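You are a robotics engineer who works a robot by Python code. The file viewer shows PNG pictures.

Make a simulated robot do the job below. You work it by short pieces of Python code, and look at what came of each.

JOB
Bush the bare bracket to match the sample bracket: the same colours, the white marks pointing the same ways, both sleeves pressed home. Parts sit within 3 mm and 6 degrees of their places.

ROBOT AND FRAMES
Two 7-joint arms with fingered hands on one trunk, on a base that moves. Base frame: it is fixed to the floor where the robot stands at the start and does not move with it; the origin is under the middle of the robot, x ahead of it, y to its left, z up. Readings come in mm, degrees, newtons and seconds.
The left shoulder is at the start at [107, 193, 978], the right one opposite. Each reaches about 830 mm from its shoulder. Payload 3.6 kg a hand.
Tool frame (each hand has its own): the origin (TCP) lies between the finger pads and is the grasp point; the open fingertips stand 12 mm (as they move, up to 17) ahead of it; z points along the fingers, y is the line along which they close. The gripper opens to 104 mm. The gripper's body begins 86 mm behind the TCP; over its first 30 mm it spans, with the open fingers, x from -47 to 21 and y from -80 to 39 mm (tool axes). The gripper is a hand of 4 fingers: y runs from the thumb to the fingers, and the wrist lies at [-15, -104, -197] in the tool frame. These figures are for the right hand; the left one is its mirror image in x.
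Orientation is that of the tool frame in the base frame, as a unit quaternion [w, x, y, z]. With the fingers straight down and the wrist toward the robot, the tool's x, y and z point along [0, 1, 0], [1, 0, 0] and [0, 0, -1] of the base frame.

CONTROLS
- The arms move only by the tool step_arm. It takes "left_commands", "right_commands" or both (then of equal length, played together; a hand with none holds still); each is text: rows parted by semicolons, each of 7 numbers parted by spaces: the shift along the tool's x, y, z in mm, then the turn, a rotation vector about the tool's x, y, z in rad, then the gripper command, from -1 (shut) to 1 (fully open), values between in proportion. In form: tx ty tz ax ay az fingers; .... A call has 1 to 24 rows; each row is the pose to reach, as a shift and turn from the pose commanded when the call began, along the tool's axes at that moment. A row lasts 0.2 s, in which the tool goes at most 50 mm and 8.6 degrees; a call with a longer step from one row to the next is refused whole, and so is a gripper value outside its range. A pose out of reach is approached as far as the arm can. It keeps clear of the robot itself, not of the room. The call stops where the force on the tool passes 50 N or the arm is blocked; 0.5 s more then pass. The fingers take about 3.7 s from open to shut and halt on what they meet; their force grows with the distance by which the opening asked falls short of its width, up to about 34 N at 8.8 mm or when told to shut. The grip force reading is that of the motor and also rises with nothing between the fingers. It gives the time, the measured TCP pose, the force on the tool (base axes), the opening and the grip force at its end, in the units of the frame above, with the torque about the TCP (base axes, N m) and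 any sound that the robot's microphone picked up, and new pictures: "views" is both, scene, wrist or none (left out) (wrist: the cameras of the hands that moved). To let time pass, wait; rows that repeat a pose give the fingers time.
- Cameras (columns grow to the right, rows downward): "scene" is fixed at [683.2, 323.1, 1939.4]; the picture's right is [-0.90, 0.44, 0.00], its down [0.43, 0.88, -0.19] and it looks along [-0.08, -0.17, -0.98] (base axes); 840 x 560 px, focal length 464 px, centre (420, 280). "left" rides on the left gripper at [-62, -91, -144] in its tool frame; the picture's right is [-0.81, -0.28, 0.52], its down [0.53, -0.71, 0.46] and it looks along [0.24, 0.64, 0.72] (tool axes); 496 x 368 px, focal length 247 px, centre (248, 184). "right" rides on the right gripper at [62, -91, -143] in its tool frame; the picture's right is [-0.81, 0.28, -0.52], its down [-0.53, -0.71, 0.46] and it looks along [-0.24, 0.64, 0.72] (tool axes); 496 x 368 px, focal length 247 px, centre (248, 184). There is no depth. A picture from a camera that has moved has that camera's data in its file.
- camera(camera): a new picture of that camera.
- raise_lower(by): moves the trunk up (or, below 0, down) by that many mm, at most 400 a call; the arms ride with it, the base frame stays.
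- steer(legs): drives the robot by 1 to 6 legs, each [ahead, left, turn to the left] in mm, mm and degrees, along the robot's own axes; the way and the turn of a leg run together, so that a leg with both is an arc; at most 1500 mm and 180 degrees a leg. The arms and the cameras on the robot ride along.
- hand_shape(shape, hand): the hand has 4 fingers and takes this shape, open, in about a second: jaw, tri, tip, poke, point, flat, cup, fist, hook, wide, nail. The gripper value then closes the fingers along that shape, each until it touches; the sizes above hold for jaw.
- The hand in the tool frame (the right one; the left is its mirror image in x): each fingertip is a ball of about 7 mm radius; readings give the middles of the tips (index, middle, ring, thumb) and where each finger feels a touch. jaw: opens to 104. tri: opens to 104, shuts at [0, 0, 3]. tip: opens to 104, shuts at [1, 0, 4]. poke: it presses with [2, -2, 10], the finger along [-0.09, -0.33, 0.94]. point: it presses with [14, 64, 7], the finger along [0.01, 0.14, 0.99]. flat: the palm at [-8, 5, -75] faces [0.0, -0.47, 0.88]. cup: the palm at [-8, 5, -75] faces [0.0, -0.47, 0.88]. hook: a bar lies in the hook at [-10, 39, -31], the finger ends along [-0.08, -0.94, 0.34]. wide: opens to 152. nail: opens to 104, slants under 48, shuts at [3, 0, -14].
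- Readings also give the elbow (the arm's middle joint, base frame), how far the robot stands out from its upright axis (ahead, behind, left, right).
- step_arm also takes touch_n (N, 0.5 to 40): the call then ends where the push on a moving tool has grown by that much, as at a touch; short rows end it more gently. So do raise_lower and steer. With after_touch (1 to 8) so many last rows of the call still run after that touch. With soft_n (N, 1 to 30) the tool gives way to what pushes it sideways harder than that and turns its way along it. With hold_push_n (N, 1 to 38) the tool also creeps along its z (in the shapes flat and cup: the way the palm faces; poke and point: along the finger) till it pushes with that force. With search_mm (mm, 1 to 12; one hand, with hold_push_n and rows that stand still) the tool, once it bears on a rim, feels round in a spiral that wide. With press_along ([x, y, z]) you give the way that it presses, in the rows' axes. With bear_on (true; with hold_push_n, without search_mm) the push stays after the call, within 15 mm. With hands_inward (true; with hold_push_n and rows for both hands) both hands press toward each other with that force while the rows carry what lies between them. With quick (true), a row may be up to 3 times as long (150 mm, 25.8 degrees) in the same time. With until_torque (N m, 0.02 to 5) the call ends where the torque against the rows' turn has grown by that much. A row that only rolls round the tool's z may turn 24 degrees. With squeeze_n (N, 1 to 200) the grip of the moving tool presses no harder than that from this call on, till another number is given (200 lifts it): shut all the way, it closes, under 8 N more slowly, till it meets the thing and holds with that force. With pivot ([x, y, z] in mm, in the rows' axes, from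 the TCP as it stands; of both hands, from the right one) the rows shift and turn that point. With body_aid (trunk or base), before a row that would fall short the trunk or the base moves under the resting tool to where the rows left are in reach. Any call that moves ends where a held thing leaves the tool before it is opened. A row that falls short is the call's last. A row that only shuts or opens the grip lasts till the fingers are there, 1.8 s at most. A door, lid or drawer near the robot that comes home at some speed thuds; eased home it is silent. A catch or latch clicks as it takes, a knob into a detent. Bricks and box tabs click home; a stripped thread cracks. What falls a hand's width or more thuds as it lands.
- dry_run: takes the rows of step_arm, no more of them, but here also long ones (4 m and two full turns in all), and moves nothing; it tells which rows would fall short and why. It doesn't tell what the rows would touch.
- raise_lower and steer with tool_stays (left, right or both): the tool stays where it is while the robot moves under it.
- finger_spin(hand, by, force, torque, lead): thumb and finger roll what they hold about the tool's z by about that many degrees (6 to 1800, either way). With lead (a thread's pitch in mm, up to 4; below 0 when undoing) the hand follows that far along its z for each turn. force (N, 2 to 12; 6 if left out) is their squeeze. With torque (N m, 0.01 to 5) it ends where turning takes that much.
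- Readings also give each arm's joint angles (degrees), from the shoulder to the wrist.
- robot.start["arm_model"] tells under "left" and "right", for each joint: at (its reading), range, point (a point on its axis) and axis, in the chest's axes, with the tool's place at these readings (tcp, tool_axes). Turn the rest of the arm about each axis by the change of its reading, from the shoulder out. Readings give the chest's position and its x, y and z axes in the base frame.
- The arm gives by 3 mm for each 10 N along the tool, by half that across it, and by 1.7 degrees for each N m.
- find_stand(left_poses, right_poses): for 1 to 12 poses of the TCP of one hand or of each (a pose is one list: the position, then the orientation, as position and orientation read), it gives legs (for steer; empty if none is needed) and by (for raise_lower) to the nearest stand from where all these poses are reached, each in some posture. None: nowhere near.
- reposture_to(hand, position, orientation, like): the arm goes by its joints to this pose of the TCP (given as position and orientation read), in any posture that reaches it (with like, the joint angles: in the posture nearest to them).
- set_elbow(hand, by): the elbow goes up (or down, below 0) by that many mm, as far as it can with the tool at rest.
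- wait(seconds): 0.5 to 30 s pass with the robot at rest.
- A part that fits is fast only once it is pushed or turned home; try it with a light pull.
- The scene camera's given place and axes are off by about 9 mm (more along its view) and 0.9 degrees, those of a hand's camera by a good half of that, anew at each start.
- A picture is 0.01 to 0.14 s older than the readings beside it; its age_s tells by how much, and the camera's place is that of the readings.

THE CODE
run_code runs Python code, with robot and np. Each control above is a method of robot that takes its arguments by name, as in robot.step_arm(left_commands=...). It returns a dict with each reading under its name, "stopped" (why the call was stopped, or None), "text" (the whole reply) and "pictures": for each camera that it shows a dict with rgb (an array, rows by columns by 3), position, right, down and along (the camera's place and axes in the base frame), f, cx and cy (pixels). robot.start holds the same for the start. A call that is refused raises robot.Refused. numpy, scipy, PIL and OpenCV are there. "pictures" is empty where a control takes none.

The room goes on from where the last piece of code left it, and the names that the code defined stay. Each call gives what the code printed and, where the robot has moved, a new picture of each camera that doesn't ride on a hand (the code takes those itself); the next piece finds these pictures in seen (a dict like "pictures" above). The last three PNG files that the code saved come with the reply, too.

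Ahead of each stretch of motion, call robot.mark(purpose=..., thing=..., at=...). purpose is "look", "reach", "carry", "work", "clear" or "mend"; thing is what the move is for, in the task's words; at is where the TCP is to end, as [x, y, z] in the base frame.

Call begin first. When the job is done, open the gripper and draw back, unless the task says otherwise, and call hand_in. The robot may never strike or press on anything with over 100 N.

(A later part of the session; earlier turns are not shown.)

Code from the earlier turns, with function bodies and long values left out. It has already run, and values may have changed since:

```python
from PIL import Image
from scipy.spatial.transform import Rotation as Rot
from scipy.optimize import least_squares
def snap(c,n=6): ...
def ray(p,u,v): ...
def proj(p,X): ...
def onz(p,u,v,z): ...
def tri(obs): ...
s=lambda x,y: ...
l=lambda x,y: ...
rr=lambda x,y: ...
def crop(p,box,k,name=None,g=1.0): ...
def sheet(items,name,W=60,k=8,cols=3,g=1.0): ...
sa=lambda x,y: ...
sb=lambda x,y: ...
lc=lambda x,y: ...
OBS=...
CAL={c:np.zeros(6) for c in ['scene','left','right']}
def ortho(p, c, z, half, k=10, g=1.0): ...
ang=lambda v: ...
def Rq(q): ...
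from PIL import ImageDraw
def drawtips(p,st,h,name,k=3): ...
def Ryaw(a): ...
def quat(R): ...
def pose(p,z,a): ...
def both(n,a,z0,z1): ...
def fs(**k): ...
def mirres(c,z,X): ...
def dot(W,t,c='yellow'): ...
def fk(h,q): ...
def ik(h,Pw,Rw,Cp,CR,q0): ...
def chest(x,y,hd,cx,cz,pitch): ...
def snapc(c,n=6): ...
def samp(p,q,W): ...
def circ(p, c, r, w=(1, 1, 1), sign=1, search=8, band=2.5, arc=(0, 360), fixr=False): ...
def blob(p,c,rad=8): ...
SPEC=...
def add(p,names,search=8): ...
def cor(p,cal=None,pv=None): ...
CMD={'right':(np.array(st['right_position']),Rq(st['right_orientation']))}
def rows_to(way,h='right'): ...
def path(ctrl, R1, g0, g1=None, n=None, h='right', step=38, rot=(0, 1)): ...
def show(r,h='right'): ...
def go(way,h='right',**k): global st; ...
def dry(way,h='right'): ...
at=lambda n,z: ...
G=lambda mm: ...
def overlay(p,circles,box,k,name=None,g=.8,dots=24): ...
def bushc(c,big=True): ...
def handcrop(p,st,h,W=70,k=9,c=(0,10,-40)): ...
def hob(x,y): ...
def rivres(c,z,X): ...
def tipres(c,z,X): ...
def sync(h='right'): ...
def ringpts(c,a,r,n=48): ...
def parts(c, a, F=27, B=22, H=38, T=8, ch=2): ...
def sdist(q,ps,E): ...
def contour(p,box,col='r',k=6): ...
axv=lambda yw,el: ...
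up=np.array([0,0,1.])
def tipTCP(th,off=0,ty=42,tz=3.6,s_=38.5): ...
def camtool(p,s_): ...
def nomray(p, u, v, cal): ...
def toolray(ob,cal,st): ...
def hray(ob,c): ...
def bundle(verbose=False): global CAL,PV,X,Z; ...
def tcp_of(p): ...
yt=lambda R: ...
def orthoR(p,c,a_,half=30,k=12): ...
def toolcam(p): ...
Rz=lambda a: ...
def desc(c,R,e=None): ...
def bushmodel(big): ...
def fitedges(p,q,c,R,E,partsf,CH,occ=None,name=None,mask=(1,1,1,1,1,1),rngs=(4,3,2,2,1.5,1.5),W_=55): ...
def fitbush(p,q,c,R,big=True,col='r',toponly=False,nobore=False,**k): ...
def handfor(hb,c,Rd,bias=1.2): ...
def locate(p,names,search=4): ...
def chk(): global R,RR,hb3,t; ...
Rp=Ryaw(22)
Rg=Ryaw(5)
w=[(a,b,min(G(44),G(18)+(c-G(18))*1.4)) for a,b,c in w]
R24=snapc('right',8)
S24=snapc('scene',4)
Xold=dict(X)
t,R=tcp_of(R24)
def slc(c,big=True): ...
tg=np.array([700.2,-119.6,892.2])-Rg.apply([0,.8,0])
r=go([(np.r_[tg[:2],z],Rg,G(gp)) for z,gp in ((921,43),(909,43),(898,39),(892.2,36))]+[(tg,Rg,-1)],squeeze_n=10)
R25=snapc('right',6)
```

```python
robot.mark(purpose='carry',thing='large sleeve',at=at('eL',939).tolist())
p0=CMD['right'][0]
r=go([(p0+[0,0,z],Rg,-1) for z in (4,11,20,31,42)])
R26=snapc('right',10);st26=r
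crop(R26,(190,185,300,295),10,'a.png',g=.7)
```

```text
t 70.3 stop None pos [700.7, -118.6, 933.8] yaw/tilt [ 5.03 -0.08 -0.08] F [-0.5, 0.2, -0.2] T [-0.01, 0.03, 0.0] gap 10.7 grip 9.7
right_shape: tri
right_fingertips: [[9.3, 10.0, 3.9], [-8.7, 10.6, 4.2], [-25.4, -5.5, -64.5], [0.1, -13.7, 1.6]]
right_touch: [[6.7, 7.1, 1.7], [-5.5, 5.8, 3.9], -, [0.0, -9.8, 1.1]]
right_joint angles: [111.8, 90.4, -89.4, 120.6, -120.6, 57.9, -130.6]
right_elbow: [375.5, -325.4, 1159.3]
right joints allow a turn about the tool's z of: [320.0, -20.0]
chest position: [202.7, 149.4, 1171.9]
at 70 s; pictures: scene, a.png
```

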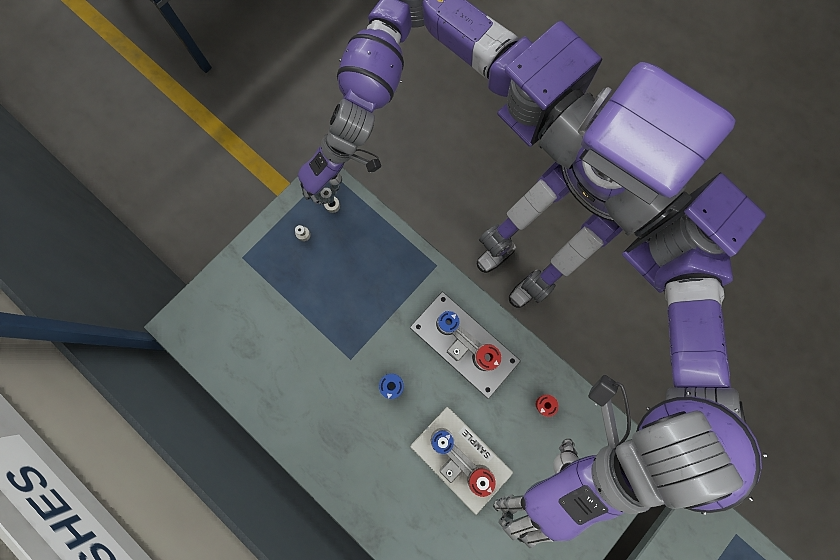

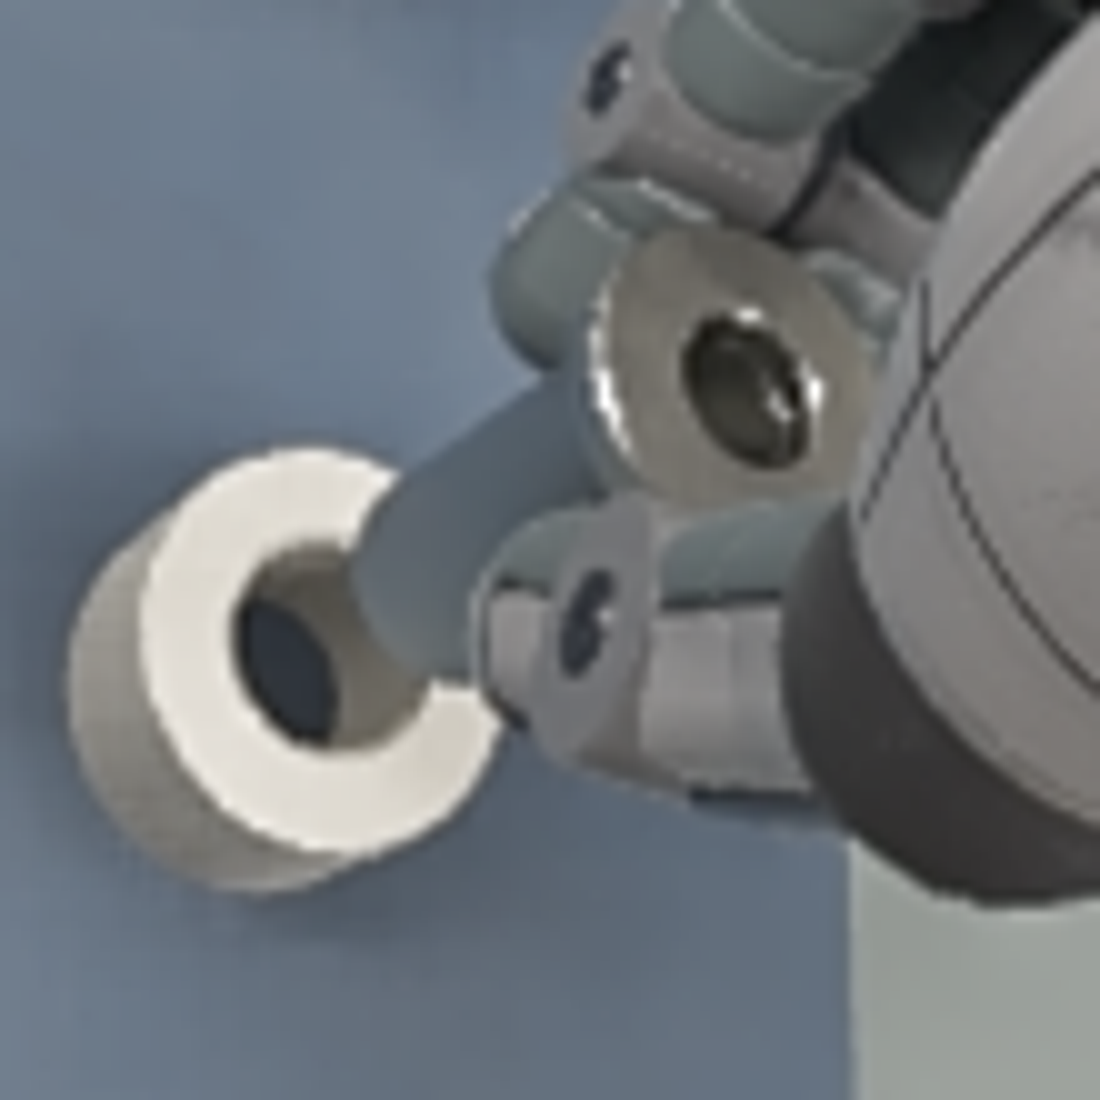

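```python
def slparts(c,a,big,L=42,ch=1.5):
    F,B=(13,8.9) if big else (11,6.9)
    return [np.vstack([ringpts(c-L*a,a,B-ch),ringpts(c-(L-ch)*a,a,B),ringpts(c-3*a,a,B)]),np.vstack([ringpts(c-3*a,a,F),ringpts(c-.4*a,a,F),ringpts(c,a,F-.4)])]
def fitsl(p,fl,sh,bore,big,ztop=-9.6,name='a.png',org=(190,185),k=10,zs=.7):
    q=toolcam(p);cv=lambda P_:np.array(P_)/k+org
    def un(x): return x[:3],np.array([x[3]/57.3,x[4]/57.3,-np.sqrt(1-(x[3]**2+x[4]**2)/57.3**2)])
    def f(x):
        c,a=un(x);ps=slparts(c,a,big)
        return np.r_[sdist(q,ps[1:],cv(fl))/.3,sdist(q,ps[:1],cv(sh))/.3,(proj(q,c-.4*a)-cv(bore))/.2,(x[2]-ztop)/zs]
    so=least_squares(f,[0.1,-1,ztop,0.1,0.1],loss='soft_l1');c,a=un(so.x)
    print('top',c,'lean',so.x[3:],'foot',c-42*a,'at tips',c-13*a,'cost',round(so.cost,1),'sd',np.sqrt(np.diag(np.linalg.inv(so.jac.T@so.jac))))
    im=crop(p,(org[0],org[1],org[0]+110,org[1]+110),k,g=.7);d=ImageDraw.Draw(im)
    for u,v in (proj(q,np.vstack(slparts(c,a,big)))-org)*k: d.ellipse((u-1,v-1,u+1,v+1),fill='yellow')
    im.save(name);return c,a
hs=fitsl(R26,[(640,243),(690,227),(740,232),(790,258),(830,295),(860,345),(580,420),(600,478)],[(540,375),(470,422),(400,472),(365,520),(350,570),(365,620),(400,662),(440,683)],(746,392),True)
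```

```text
top [ -1.01  -0.49 -11.39] lean [-2.49  3.46] foot [ 0.82 -3.03 30.49] at tips [-0.45 -1.28  1.57] cost 6.9 sd [0.39 0.63 0.82 0.38 0.45]
at 70 s; pictures: a.png
```

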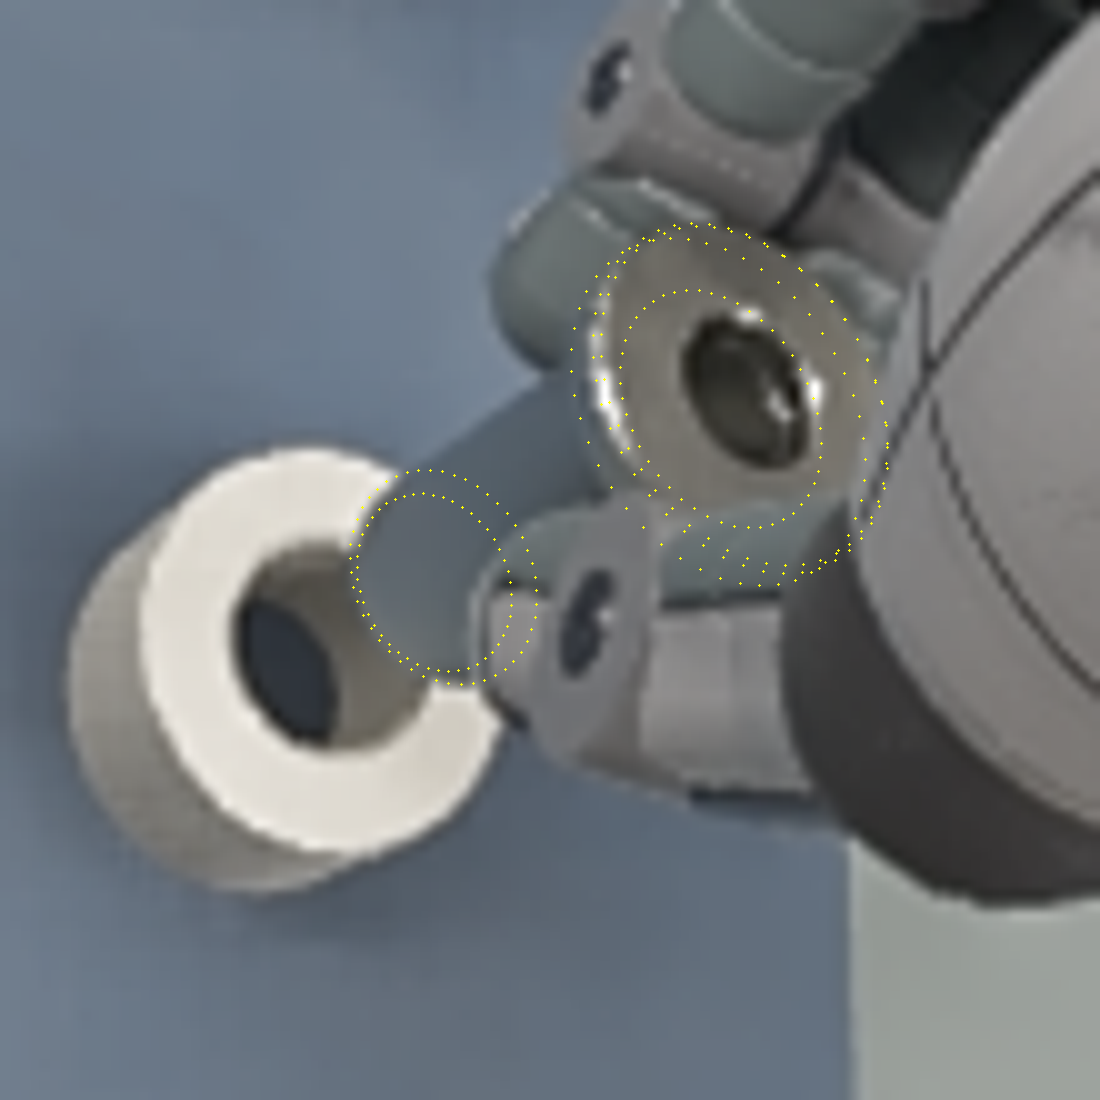

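```python
def slhand(hs,foot,R0_):
    c,a=hs;aw=R0_.apply(a);ax=np.cross(aw,up);R=Rot.from_rotvec(ax/np.linalg.norm(ax)*np.arcsin(np.linalg.norm(ax)))*R0_
    return np.array(foot)-R.apply(c-42*a),R
BL=np.array([538.7,370.9,925.8]);BS=np.array([580.9,263.8,925.8])
tg,Rt=slhand(hs,BL+[0,0,9],Ryaw(22));print(tg,yt(Rt))
p0=CMD['right'][0]
robot.mark(purpose='carry',thing='large sleeve',at=(tg-[0,0,27]).tolist())
w=path([p0+[0,0,65],tg+[0,0,45],tg],Rt,-1,n=20);print(np.array([x[0] for x in w])[:,2].round())
r=go(w)
R27=snapc('right',10);st27=r
crop(R27,(190,185,300,295),10,'a.png',g=.7);crop(R27,(0,0,496,368),2,'b.png')
t,R=locate(R27,['h2','h3','h4'])
```

```text
[539.6  371.82 965.42] [21.96 -4.14 -1.02]
[947. 957. 964. 970. 976. 980. 984. 987. 989. 991. 992. 993. 992. 992. 990. 988. 985. 981. 976. 965.]
t 74.8 stop None pos [540.2, 371.9, 964.7] yaw/tilt [21.98 -3.9  -0.98] F [0.7, 0.9, 0.3] T [0.0, -0.01, 0.0] gap 11.6 grip 9.9
right_shape: tri
right_fingertips: [[7.9, 9.9, 4.3], [-9.9, 9.8, 2.8], [-25.6, -4.4, -65.1], [-0.6, -15.0, 2.2]]
right_touch: [[6.2, 5.4, 1.2], [-5.4, 6.6, 3.0], -, [-0.2, -10.5, 1.1]]
right_joint angles: [120.8, 2.4, -92.9, 110.4, -128.1, 96.1, -81.1]
right_elbow: [565.7, 63.5, 1172.3]
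right joints allow a turn about the tool's z of: [70.0, -70.0]
chest position: [202.7, 149.3, 1172.3]
  h2 [-0.81 -2.72] 6.9 0.06 33  h3 [-0.13 -1.13] 5.9 0.1 72  h4 [ 0.   -1.03] 6.0 0.17 72
tcp [539.26 372.9  965.31] [21.98 -3.92 -0.95] cmd [539.6  371.82 965.42] [21.96 -4.14 -1.02] 0.7
at 75 s; pictures: scene, a.png, b.png
```

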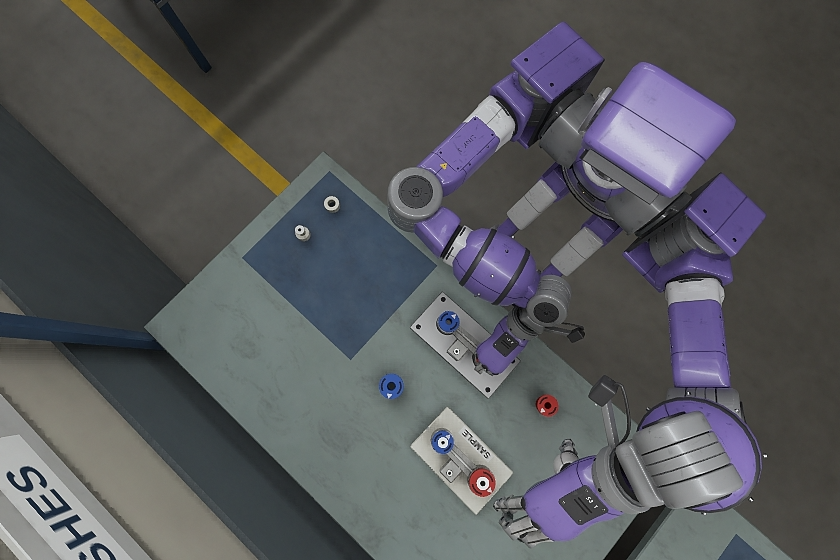

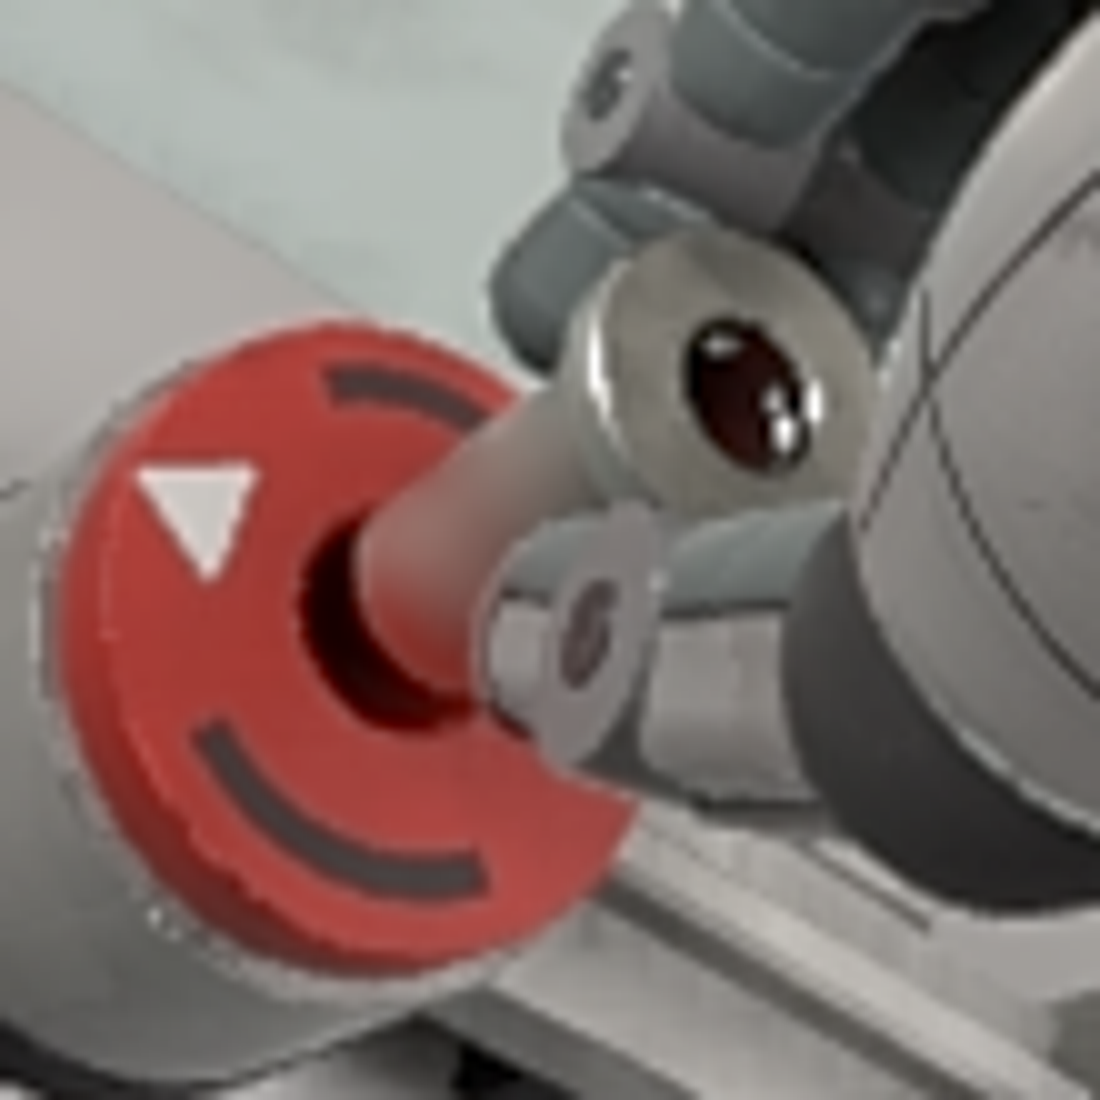

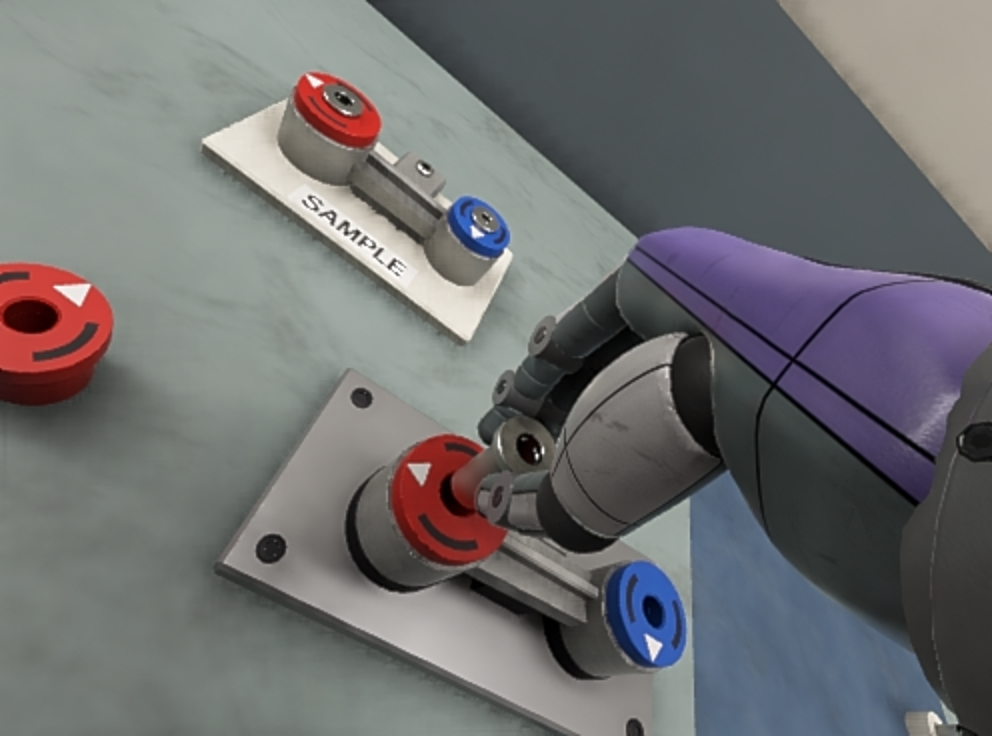

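```python
X['bS']=np.array([580.7,263.8,925.0]);SPEC['bS']=(7,(0,0,1),1);X['bL']=np.array([538.6,370.9,925.1])
t,R=locate(R27,['h3','h4','redS','bS'])
hs=fitsl(R27,[(640,248),(690,230),(740,235),(790,261),(830,298),(860,348),(556,375),(565,430),(590,480)],[(530,388),(470,433),(400,484),(368,520),(354,575),(368,628),(402,668),(440,690)],(746,395),True,ztop=-10.2)
OCC4=np.array([(243,222),(226,236),(224,243),(230,253),(238,257),(246,263),(256,267),(330,280),(300,180)])
bw=fitbush(R27,cor(R27),BL,Rz(113),toponly=True,occ=OCC4,mask=(1,1,0,0,0,1),name='b.png');desc(*bw)
print('foot',t+R.apply(hs[0]-42*hs[1]),'lean',np.degrees(R.apply(hs[1])[:2]))
L27=snapc('left',8);crop(L27,(416,288,496,368),10,'c.png')
```

```text
h3 [-0.04 -0.09] 5.9 0.1 72  h4 [0.07 0.03] 6.0 0.15 72  redS [-0.27  0.42] 7.1 0.06 55  bS [ 1.23 -1.39] 7.0 0.2 72
tcp [539.68 372.91 964.14] [21.95 -3.9  -0.87] cmd [539.6  371.82 965.42] [21.96 -4.14 -1.02] 2.9
top [  0.23  -2.28 -13.08] lean [-0.36  2.62] foot [ 0.5  -4.21 28.88] at tips [ 0.31 -2.88 -0.09] cost 11.6 sd [0.38 0.66 0.87 0.4  0.46]
top [538.93 370.62 925.8 ] mark 113.7 lean [0. 0.] foot [538.93 370.62 887.8 ] (0.15, 134, -0.04)
foot [537.56 371.36 935.07] lean [-1.33  1.52]
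at 75 s; pictures: a.png, b.png, c.png
```

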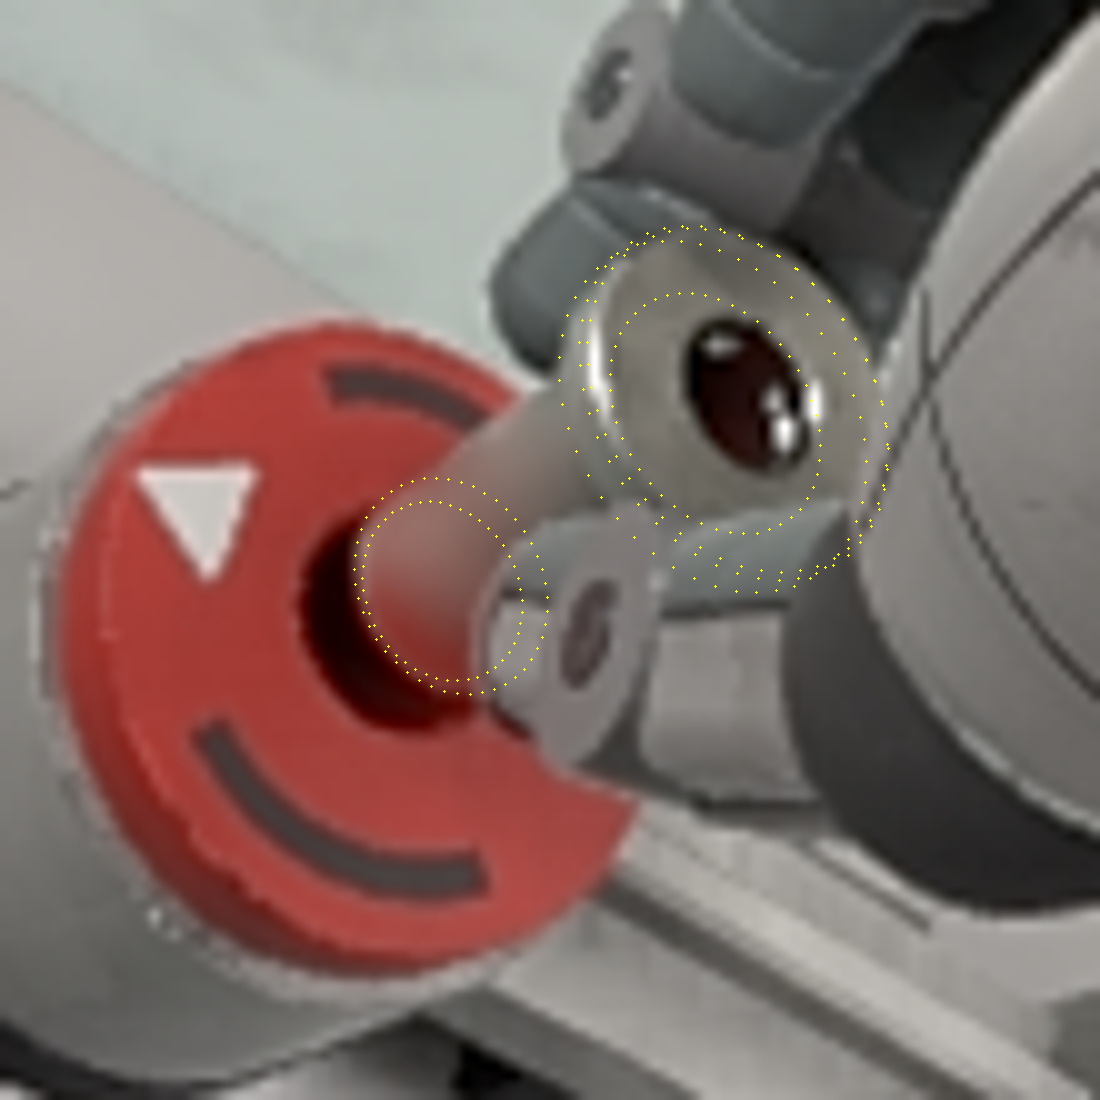

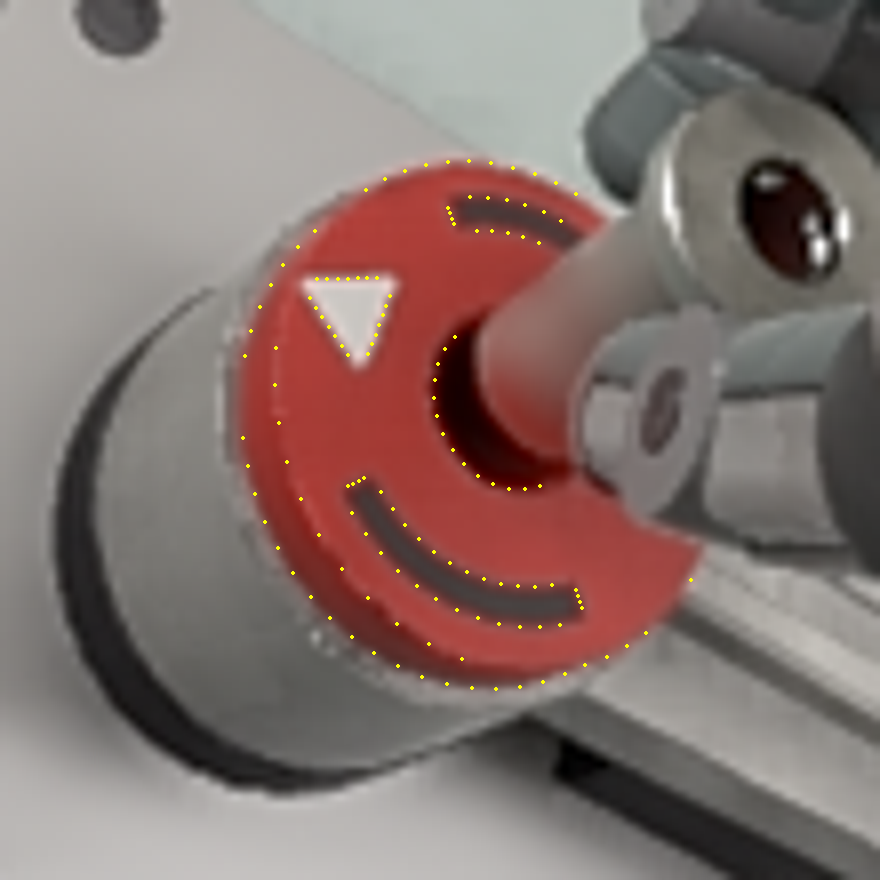

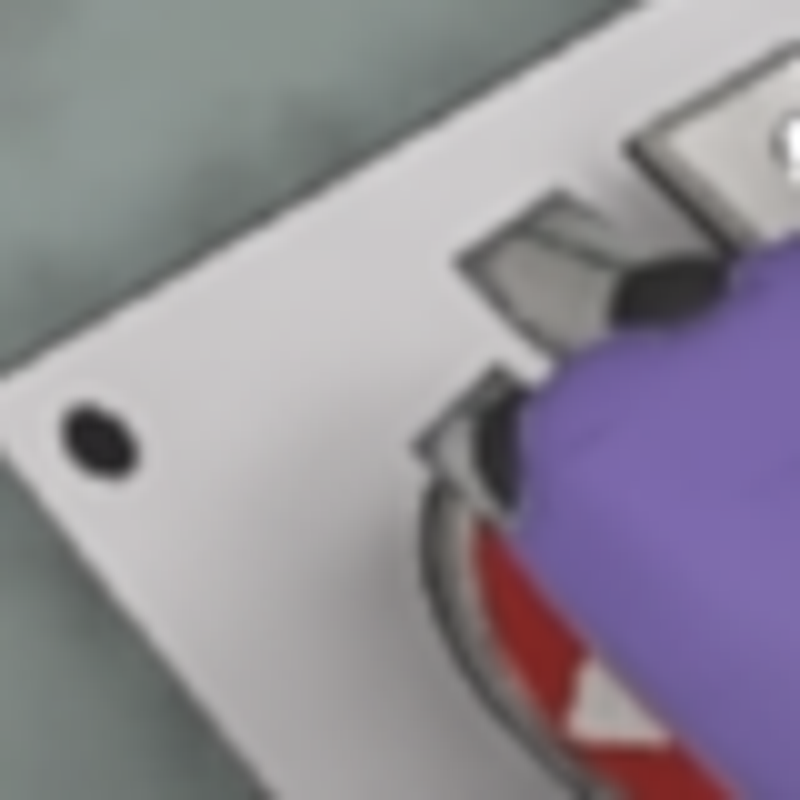

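```python
def slparts(c,a,big,L=42,ch=1.5):
    F,B=(13,8.9) if big else (11,6.9)
    return [np.vstack([ringpts(c-L*a,a,B-ch),ringpts(c-(L-ch)*a,a,B),ringpts(c-4*a,a,B)]),np.vstack([ringpts(c-4*a,a,F),ringpts(c-.6*a,a,F),ringpts(c,a,F-.6)])]
def fitsl(p,fl,sh,bore,big,ztop=-9.6,tip=None,name='a.png',org=(190,185),k=10,zs=.7):
    q=toolcam(p);cv=lambda P_:np.array(P_)/k+org
    def un(x): return x[:3],np.array([x[3]/57.3,x[4]/57.3,-np.sqrt(1-(x[3]**2+x[4]**2)/57.3**2)])
    def f(x):
        c,a=un(x);ps=slparts(c,a,big)
        return np.r_[(sdist(q,ps[1:],cv(fl))-x[5])/.3,(sdist(q,ps[:1],cv(sh))-x[5])/.3,(proj(q,c-.5*a)-cv(bore))/.3,(x[2]-ztop)/zs,x[5]/.3,((c-12.5*a)[:2]-tip)/.6]
    so=least_squares(f,[0.1,-1,ztop,0.1,0.1,.01],loss='soft_l1');c,a=un(so.x)
    print('top',c,'lean',so.x[3:],'foot',c-42*a,'at tips',c-12.5*a,'cost',round(so.cost,1),so.fun.round(1))
    im=crop(p,(org[0],org[1],org[0]+110,org[1]+110),k,g=.7);d=ImageDraw.Draw(im)
    for u,v in (proj(q,np.vstack(slparts(c,a,big)))-org)*k: d.ellipse((u-1,v-1,u+1,v+1),fill='yellow')
    im.save(name);return c,a
hs=fitsl(R27,[(640,248),(690,230),(740,235),(790,261),(830,298),(860,348),(556,375),(565,430),(590,480)],[(530,388),(470,433),(400,484),(368,520),(354,575),(368,628),(402,668),(440,690)],(746,395),True,ztop=-10.2,tip=(0,-1.2))
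print('foot',t+R.apply(hs[0]-42*hs[1]),'lean',np.degrees(R.apply(hs[1])[:2]),bw[0])
```

```text
top [ -1.19  -0.42 -10.92] lean [-1.16  3.65  0.29] foot [-0.34 -3.1  30.99] at tips [-0.94 -1.22  1.55] cost 6.2 [-2.4 -1.1  0.3  0.8  0.7 -0.4  0.8  0.7 -0.4  0.5  0.  -0.1 -0.8  0.4  0.6 -0.1 -0.2 -1.   0.5 -1.   1.  -1.6 -0. ]
foot [539.04 370.96 933.07] lean [-0.07  1.16] [538.93 370.62 925.8 ]
at 75 s; pictures: a.png
```

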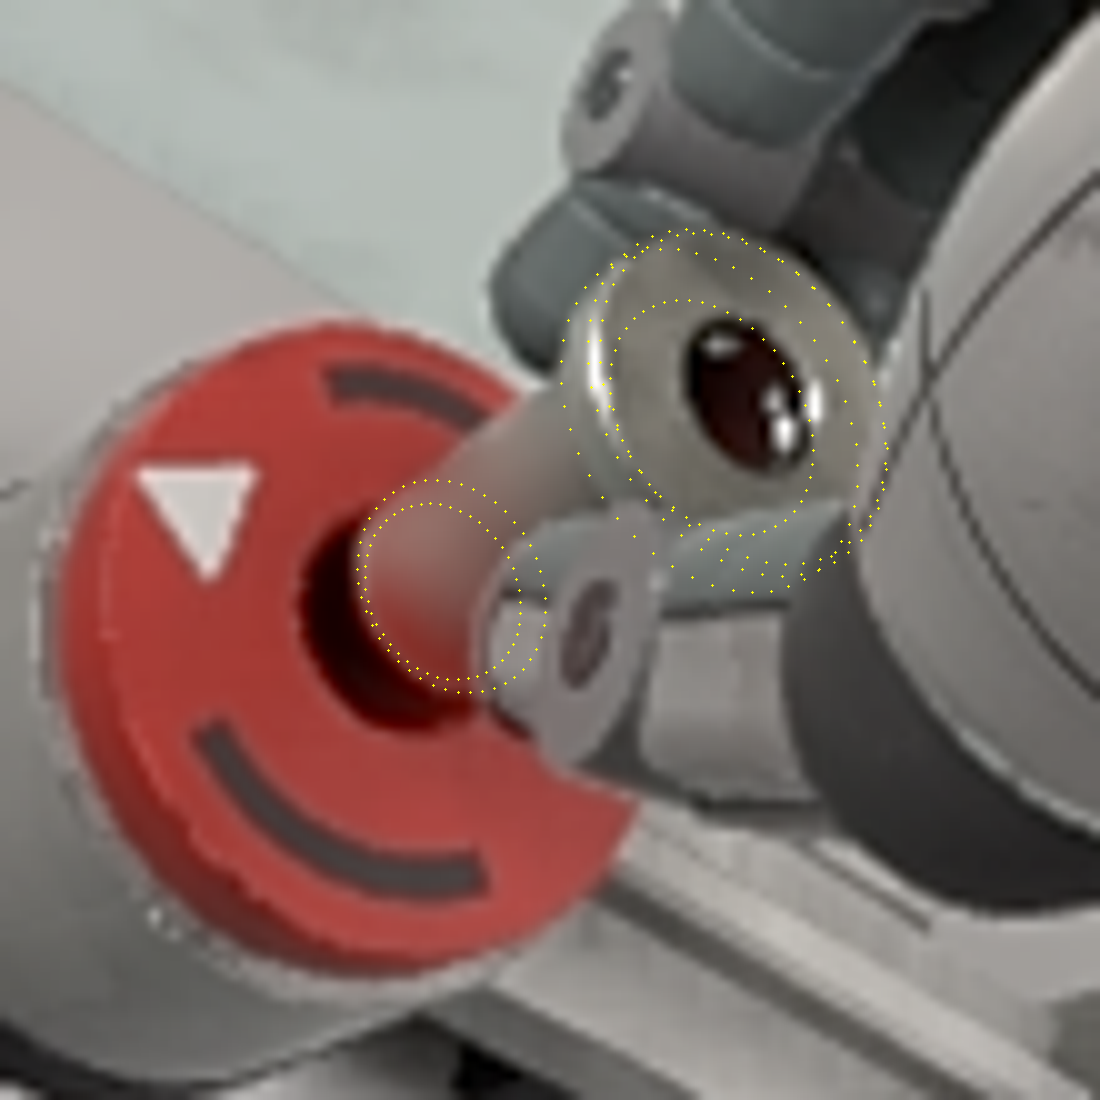

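```python
CMD['right']=(t,R);tg=t+[0.1,-.5,0]
robot.mark(purpose='carry',thing='large sleeve',at=(tg-[0,0,24]).tolist())
r=go([(tg-[0,0,d],R,-1) for d in (3,6,8,10,12,15,18,21,24)],touch_n=3)
R28=snapc('right',8)
crop(R28,(190,185,300,295),10,'a.png',g=.7)
t,R=locate(R28,['h3','h4','bS'])
```

```text
t 76.3 stop stopped in row 5 (right hand): the force on the tool changed by as much as was asked; the commanded pose now lies on the row's line, as far along as the tool got pos [541.0, 371.6, 956.6] yaw/tilt [22.07 -4.19 -1.17] F [-0.1, -0.3, 0.3] T [-0.01, -0.02, 0.03] gap 11.0 grip 10.6
right_shape: tri
right_fingertips: [[7.9, 9.9, 4.3], [-8.5, 10.4, 4.4], [-25.6, -4.4, -65.1], [-0.6, -15.0, 2.2]]
right_touch: [[6.0, 6.2, 2.6], [-5.3, 6.6, 1.9], -, [-0.2, -10.6, 1.2]]
right_joint angles: [120.1, 2.3, -94.1, 110.3, -129.3, 95.7, -80.6]
right_elbow: [565.4, 65.8, 1169.1]
right joints allow a turn about the tool's z of: [70.0, -70.0]
chest position: [202.5, 149.2, 1172.3]
stopped in row 5 (right hand): the force on the tool changed by as much as was asked; the commanded pose now lies on the row's line, as far along as the tool got
  h3 [ 1.11 -0.45] 5.9 0.05 72  h4 [ 0.86 -0.64] 6.1 0.2 72  bS [ 2.03 -1.05] 7.0 0.1 72
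tcp [540.31 372.89 955.06] [21.94 -4.27 -1.11] cmd [541.  371.6 956.6] [22.07 -4.19 -1.17] 2.0
at 76 s; pictures: scene, a.png
```

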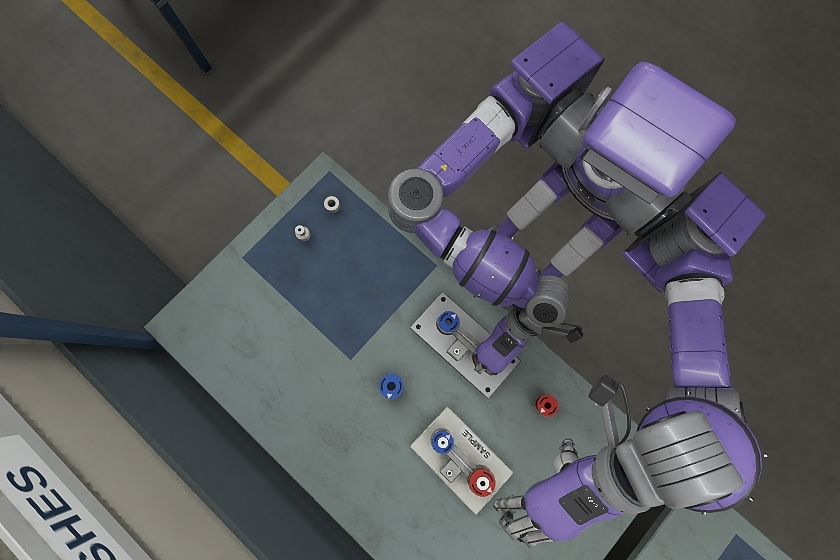

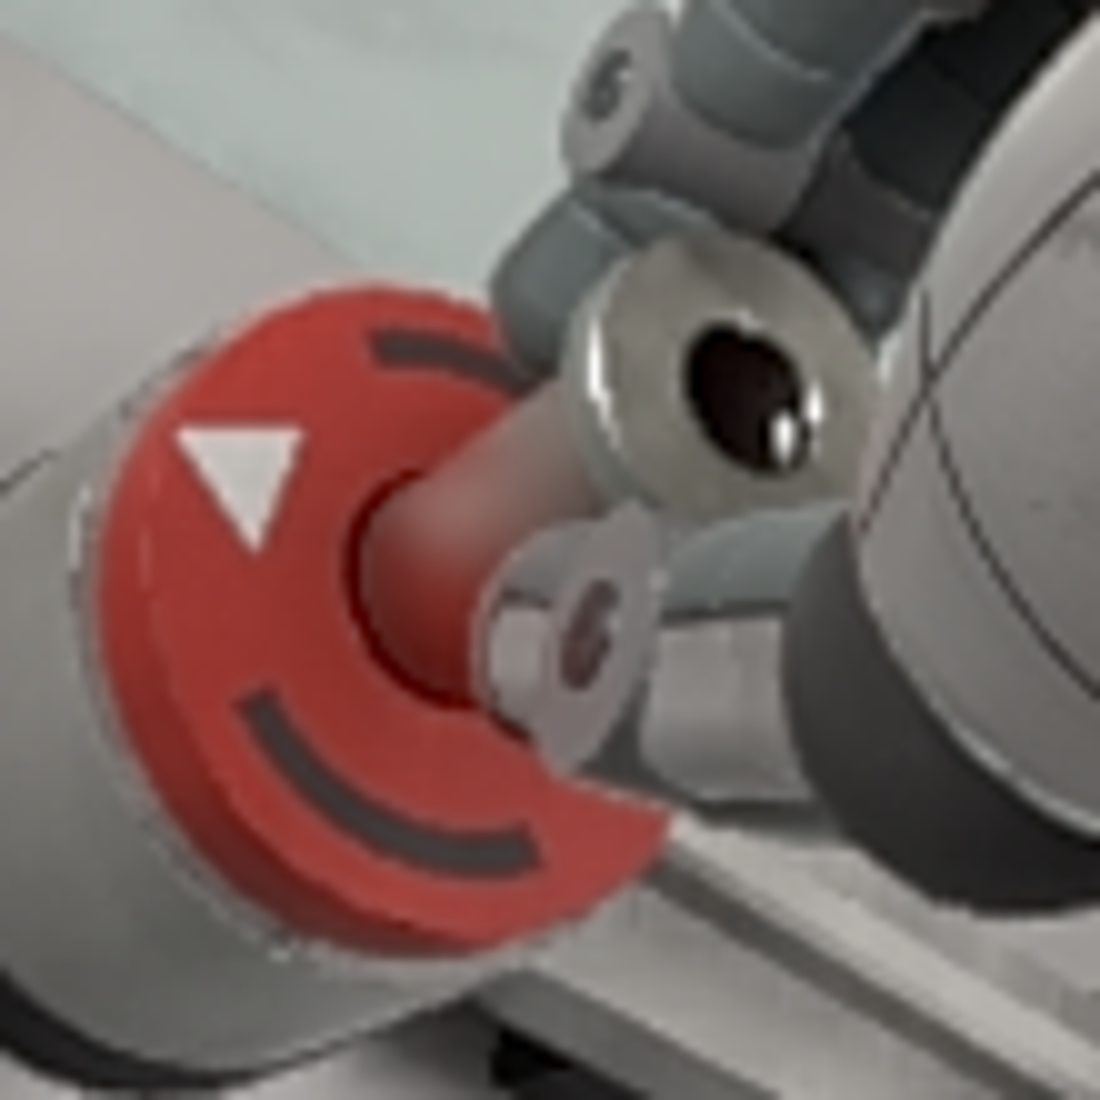

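```python
bw=fitbush(R28,cor(R28),BL,Rz(113),toponly=True,occ=OCC4,mask=(1,1,0,0,0,1));desc(*bw)
print('foot',t+R.apply(hs[0]-42*hs[1]))
for z in (925.2,926):
    print(circ(R28,np.r_[bw[0][:2],z],9.2,(1,0,0),1,0,1.2,arc=(80,205)))
    print(circ(R28,np.r_[bw[0][:2]+[.8,0],z],8.7,(1,0,0),-1,0,1.2,arc=(80,205)),circ(R28,np.r_[bw[0][:2]+[.8,0],z],8.7,(1,0,0),-1,0,1.2,arc=(80,205),fixr=True))
Image.fromarray(ortho(R28,bw[0],925.3,15,30,.7)).save('a.png')
```

```text
top [538.89 370.82 925.8 ] mark 113.5 lean [0. 0.] foot [538.89 370.82 887.8 ] (0.15, 119, -0.1)
foot [539.87 370.81 923.99]
(array([539.71, 370.7 , 925.2 ]), np.float64(10.239350880726034), np.float64(0.053234083234260154), 72)
(array([539.79, 370.72, 925.2 ]), np.float64(8.581035825890082), np.float64(0.052818036515677846), 72) (array([539.9 , 370.63, 925.2 ]), 8.7, np.float64(0.05282649015898322), 72)
(array([539.11, 370.83, 926.  ]), np.float64(10.196680041616524), np.float64(0.05794541664578112), 72)
(array([539.18, 370.88, 926.  ]), np.float64(8.522615906112483), np.float64(0.05001778279082281), 72) (array([539.35, 370.74, 926.  ]), 8.7, np.float64(0.052096568175075575), 72)
at 76 s; pictures: a.png
```

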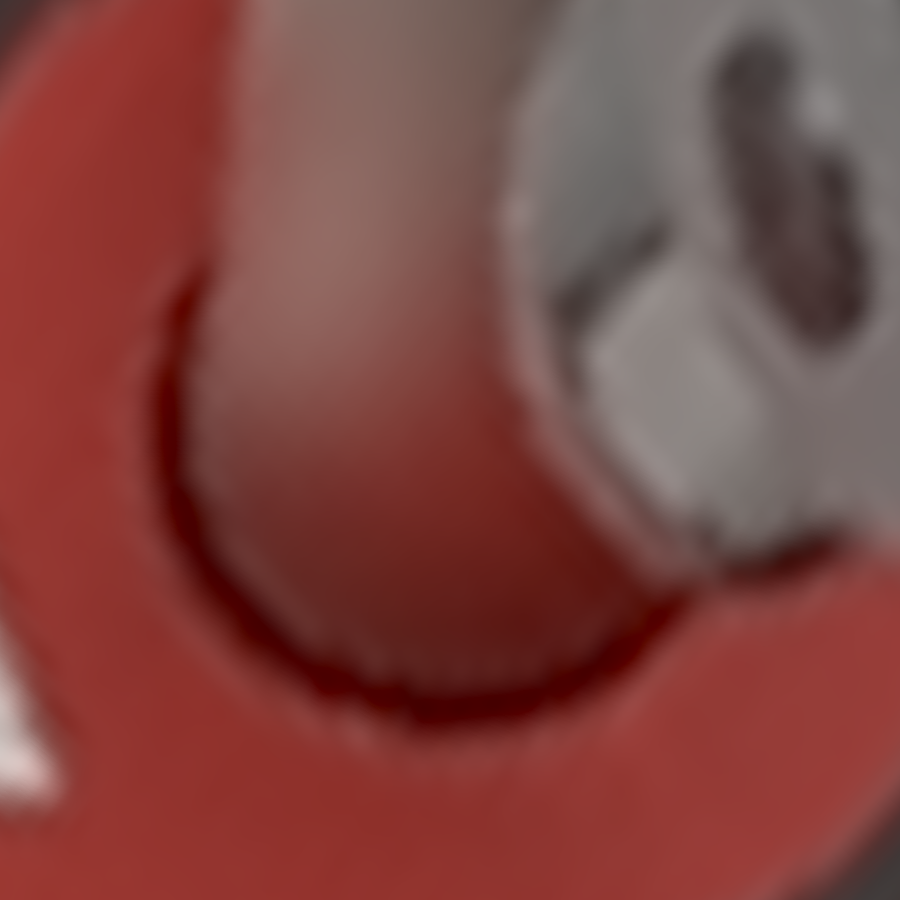

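```python
CMD['right']=(t,R);tg=t+[-1.2,.3,0]
robot.mark(purpose='carry',thing='large sleeve',at=(tg-[0,0,15]).tolist())
r=go([(tg-[0,0,d],R,-1) for d in (0,1,3,6,9,12,15)],touch_n=3.5)
R29=snapc('right',8)
crop(R29,(190,185,300,295),10,'a.png',g=.7)
t,R=locate(R29,['h3','h4','bS'])
```

```text
t 78.1 stop None pos [539.5, 372.0, 941.3] yaw/tilt [22.07 -4.19 -1.17] F [-0.7, -1.0, -0.6] T [-0.01, -0.02, 0.02] gap 10.2 grip 9.9
right_shape: tri
right_fingertips: [[9.2, 9.8, 3.8], [-9.5, 10.3, 4.8], [-25.6, -4.4, -65.1], [0.1, -14.4, 3.2]]
right_touch: [[6.7, 6.7, 2.1], [-6.3, 6.4, 2.9], -, [0.8, -9.7, 1.4]]
right_joint angles: [118.8, 2.2, -95.9, 110.3, -131.1, 94.8, -79.7]
right_elbow: [570.5, 65.8, 1160.1]
right joints allow a turn about the tool's z of: [80.0, -70.0]
chest position: [202.7, 149.3, 1172.3]
  h3 [-0.31 -1.07] 5.9 0.1 72  h4 [-0.67 -1.28] 6.1 0.19 72  bS [ 0.29 -1.51] 6.9 0.15 72
tcp [539.57 372.23 940.14] [22.04 -4.35 -0.99] cmd [539.11 373.19 940.06] [21.94 -4.27 -1.11] 1.6
at 78 s; pictures: scene, a.png
```

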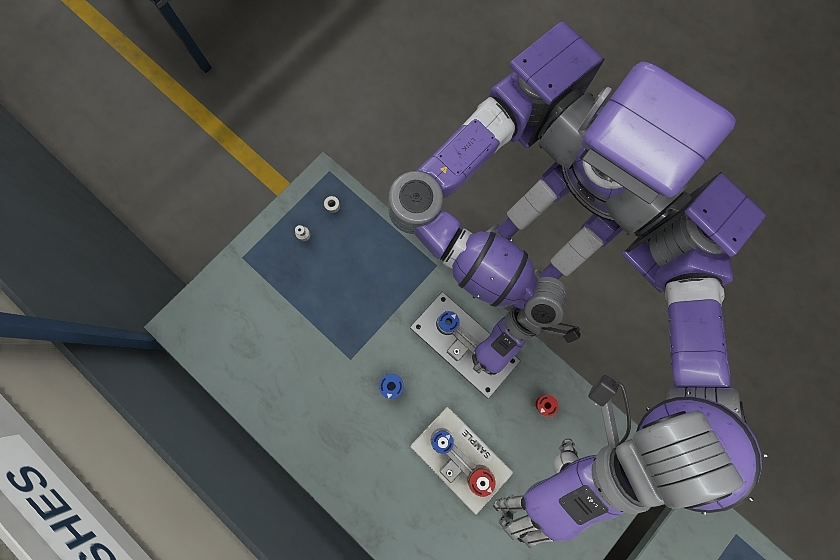

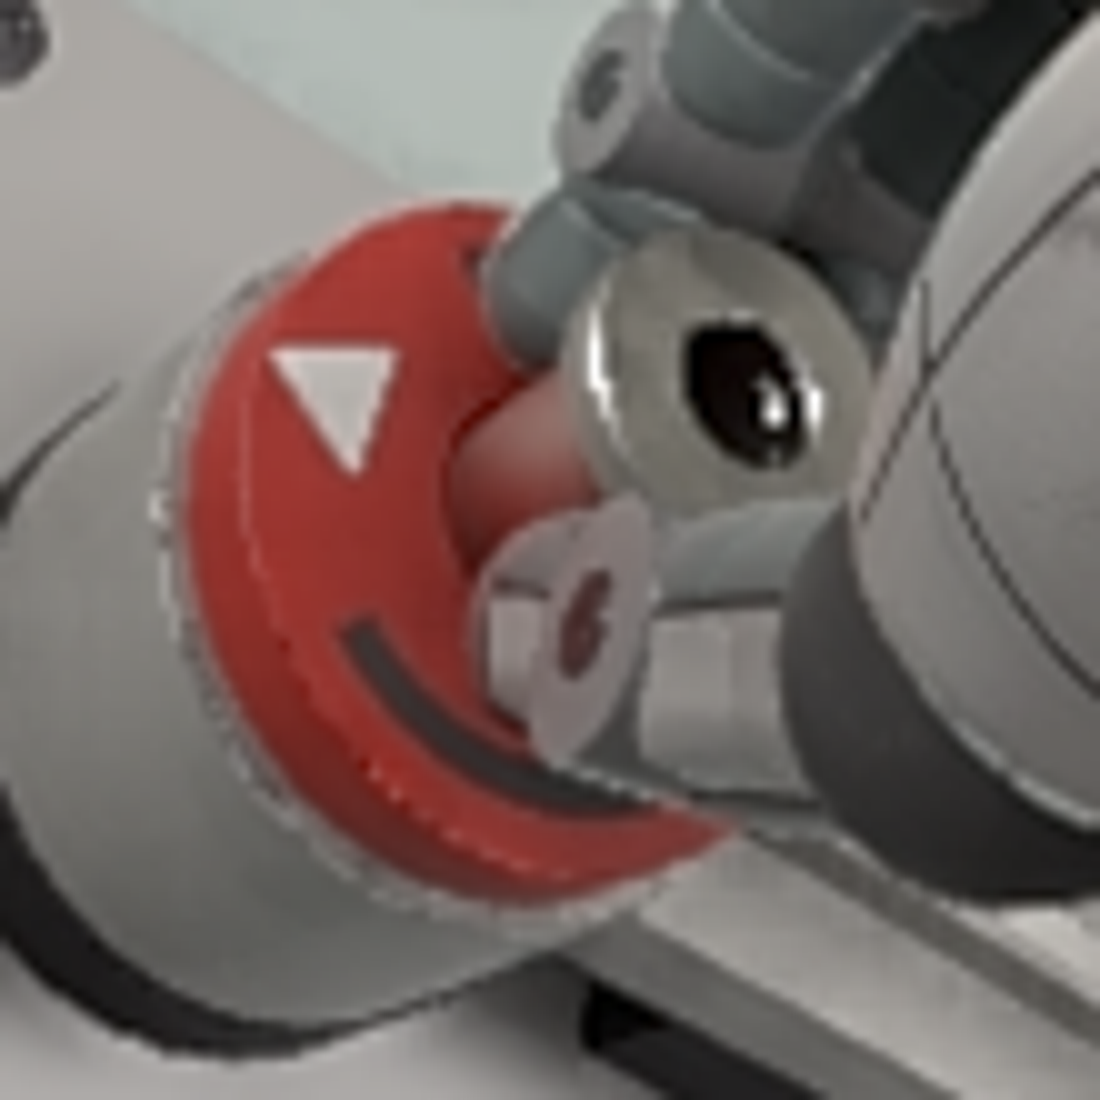

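```python
CMD['right']=(t,R);tg=t+[0,0,1.5]
robot.mark(purpose='clear',thing='large sleeve',at=tg.tolist())
r=go([(tg,R,G(32)),(tg,R,G(32))])
R30=snapc('right',2);R30=snapc('right',8)
t,R=locate(R30,['h3','h4','bS'])
for z in (930,933,936,939,942,951): print(z,proj(cor(R30),[538.8,370.8,z]))
overlay(R30,[([538.8,370.8,929.8],12.6,'yellow')],(190,185,300,295),10,'a.png',g=.7)
```

```text
t 79.0 stop None pos [540.2, 371.5, 943.6] yaw/tilt [22.07 -4.19 -1.17] F [-0.2, 0.1, -0.5] T [0.01, 0.02, -0.01] gap 16.2 grip 0.1
right_shape: tri
right_fingertips: [[8.5, 14.4, 3.9], [-9.2, 14.1, 3.7], [-25.6, -4.4, -65.1], [0.2, -18.9, 2.8]]
right_joint angles: [119.0, 2.2, -95.7, 110.4, -130.9, 95.0, -79.7]
right_elbow: [567.4, 65.9, 1159.0]
right joints allow a turn about the tool's z of: [80.0, -70.0]
chest position: [202.7, 149.3, 1172.3]
  h3 [0.36 0.39] 5.9 0.1 72  h4 [0.38 0.52] 6.1 0.19 72  bS [ 1.85 -0.56] 7.0 0.15 72
tcp [539.81 372.18 941.88] [21.99 -4.21 -1.04] cmd [539.57 372.23 941.64] [22.04 -4.35 -0.99] 1.9
930 [246.68 235.86]
933 [248.89 234.52]
936 [251.16 233.15]
939 [253.48 231.75]
942 [255.85 230.32]
951 [263.28 225.83]
at 79 s; pictures: scene, a.png
```

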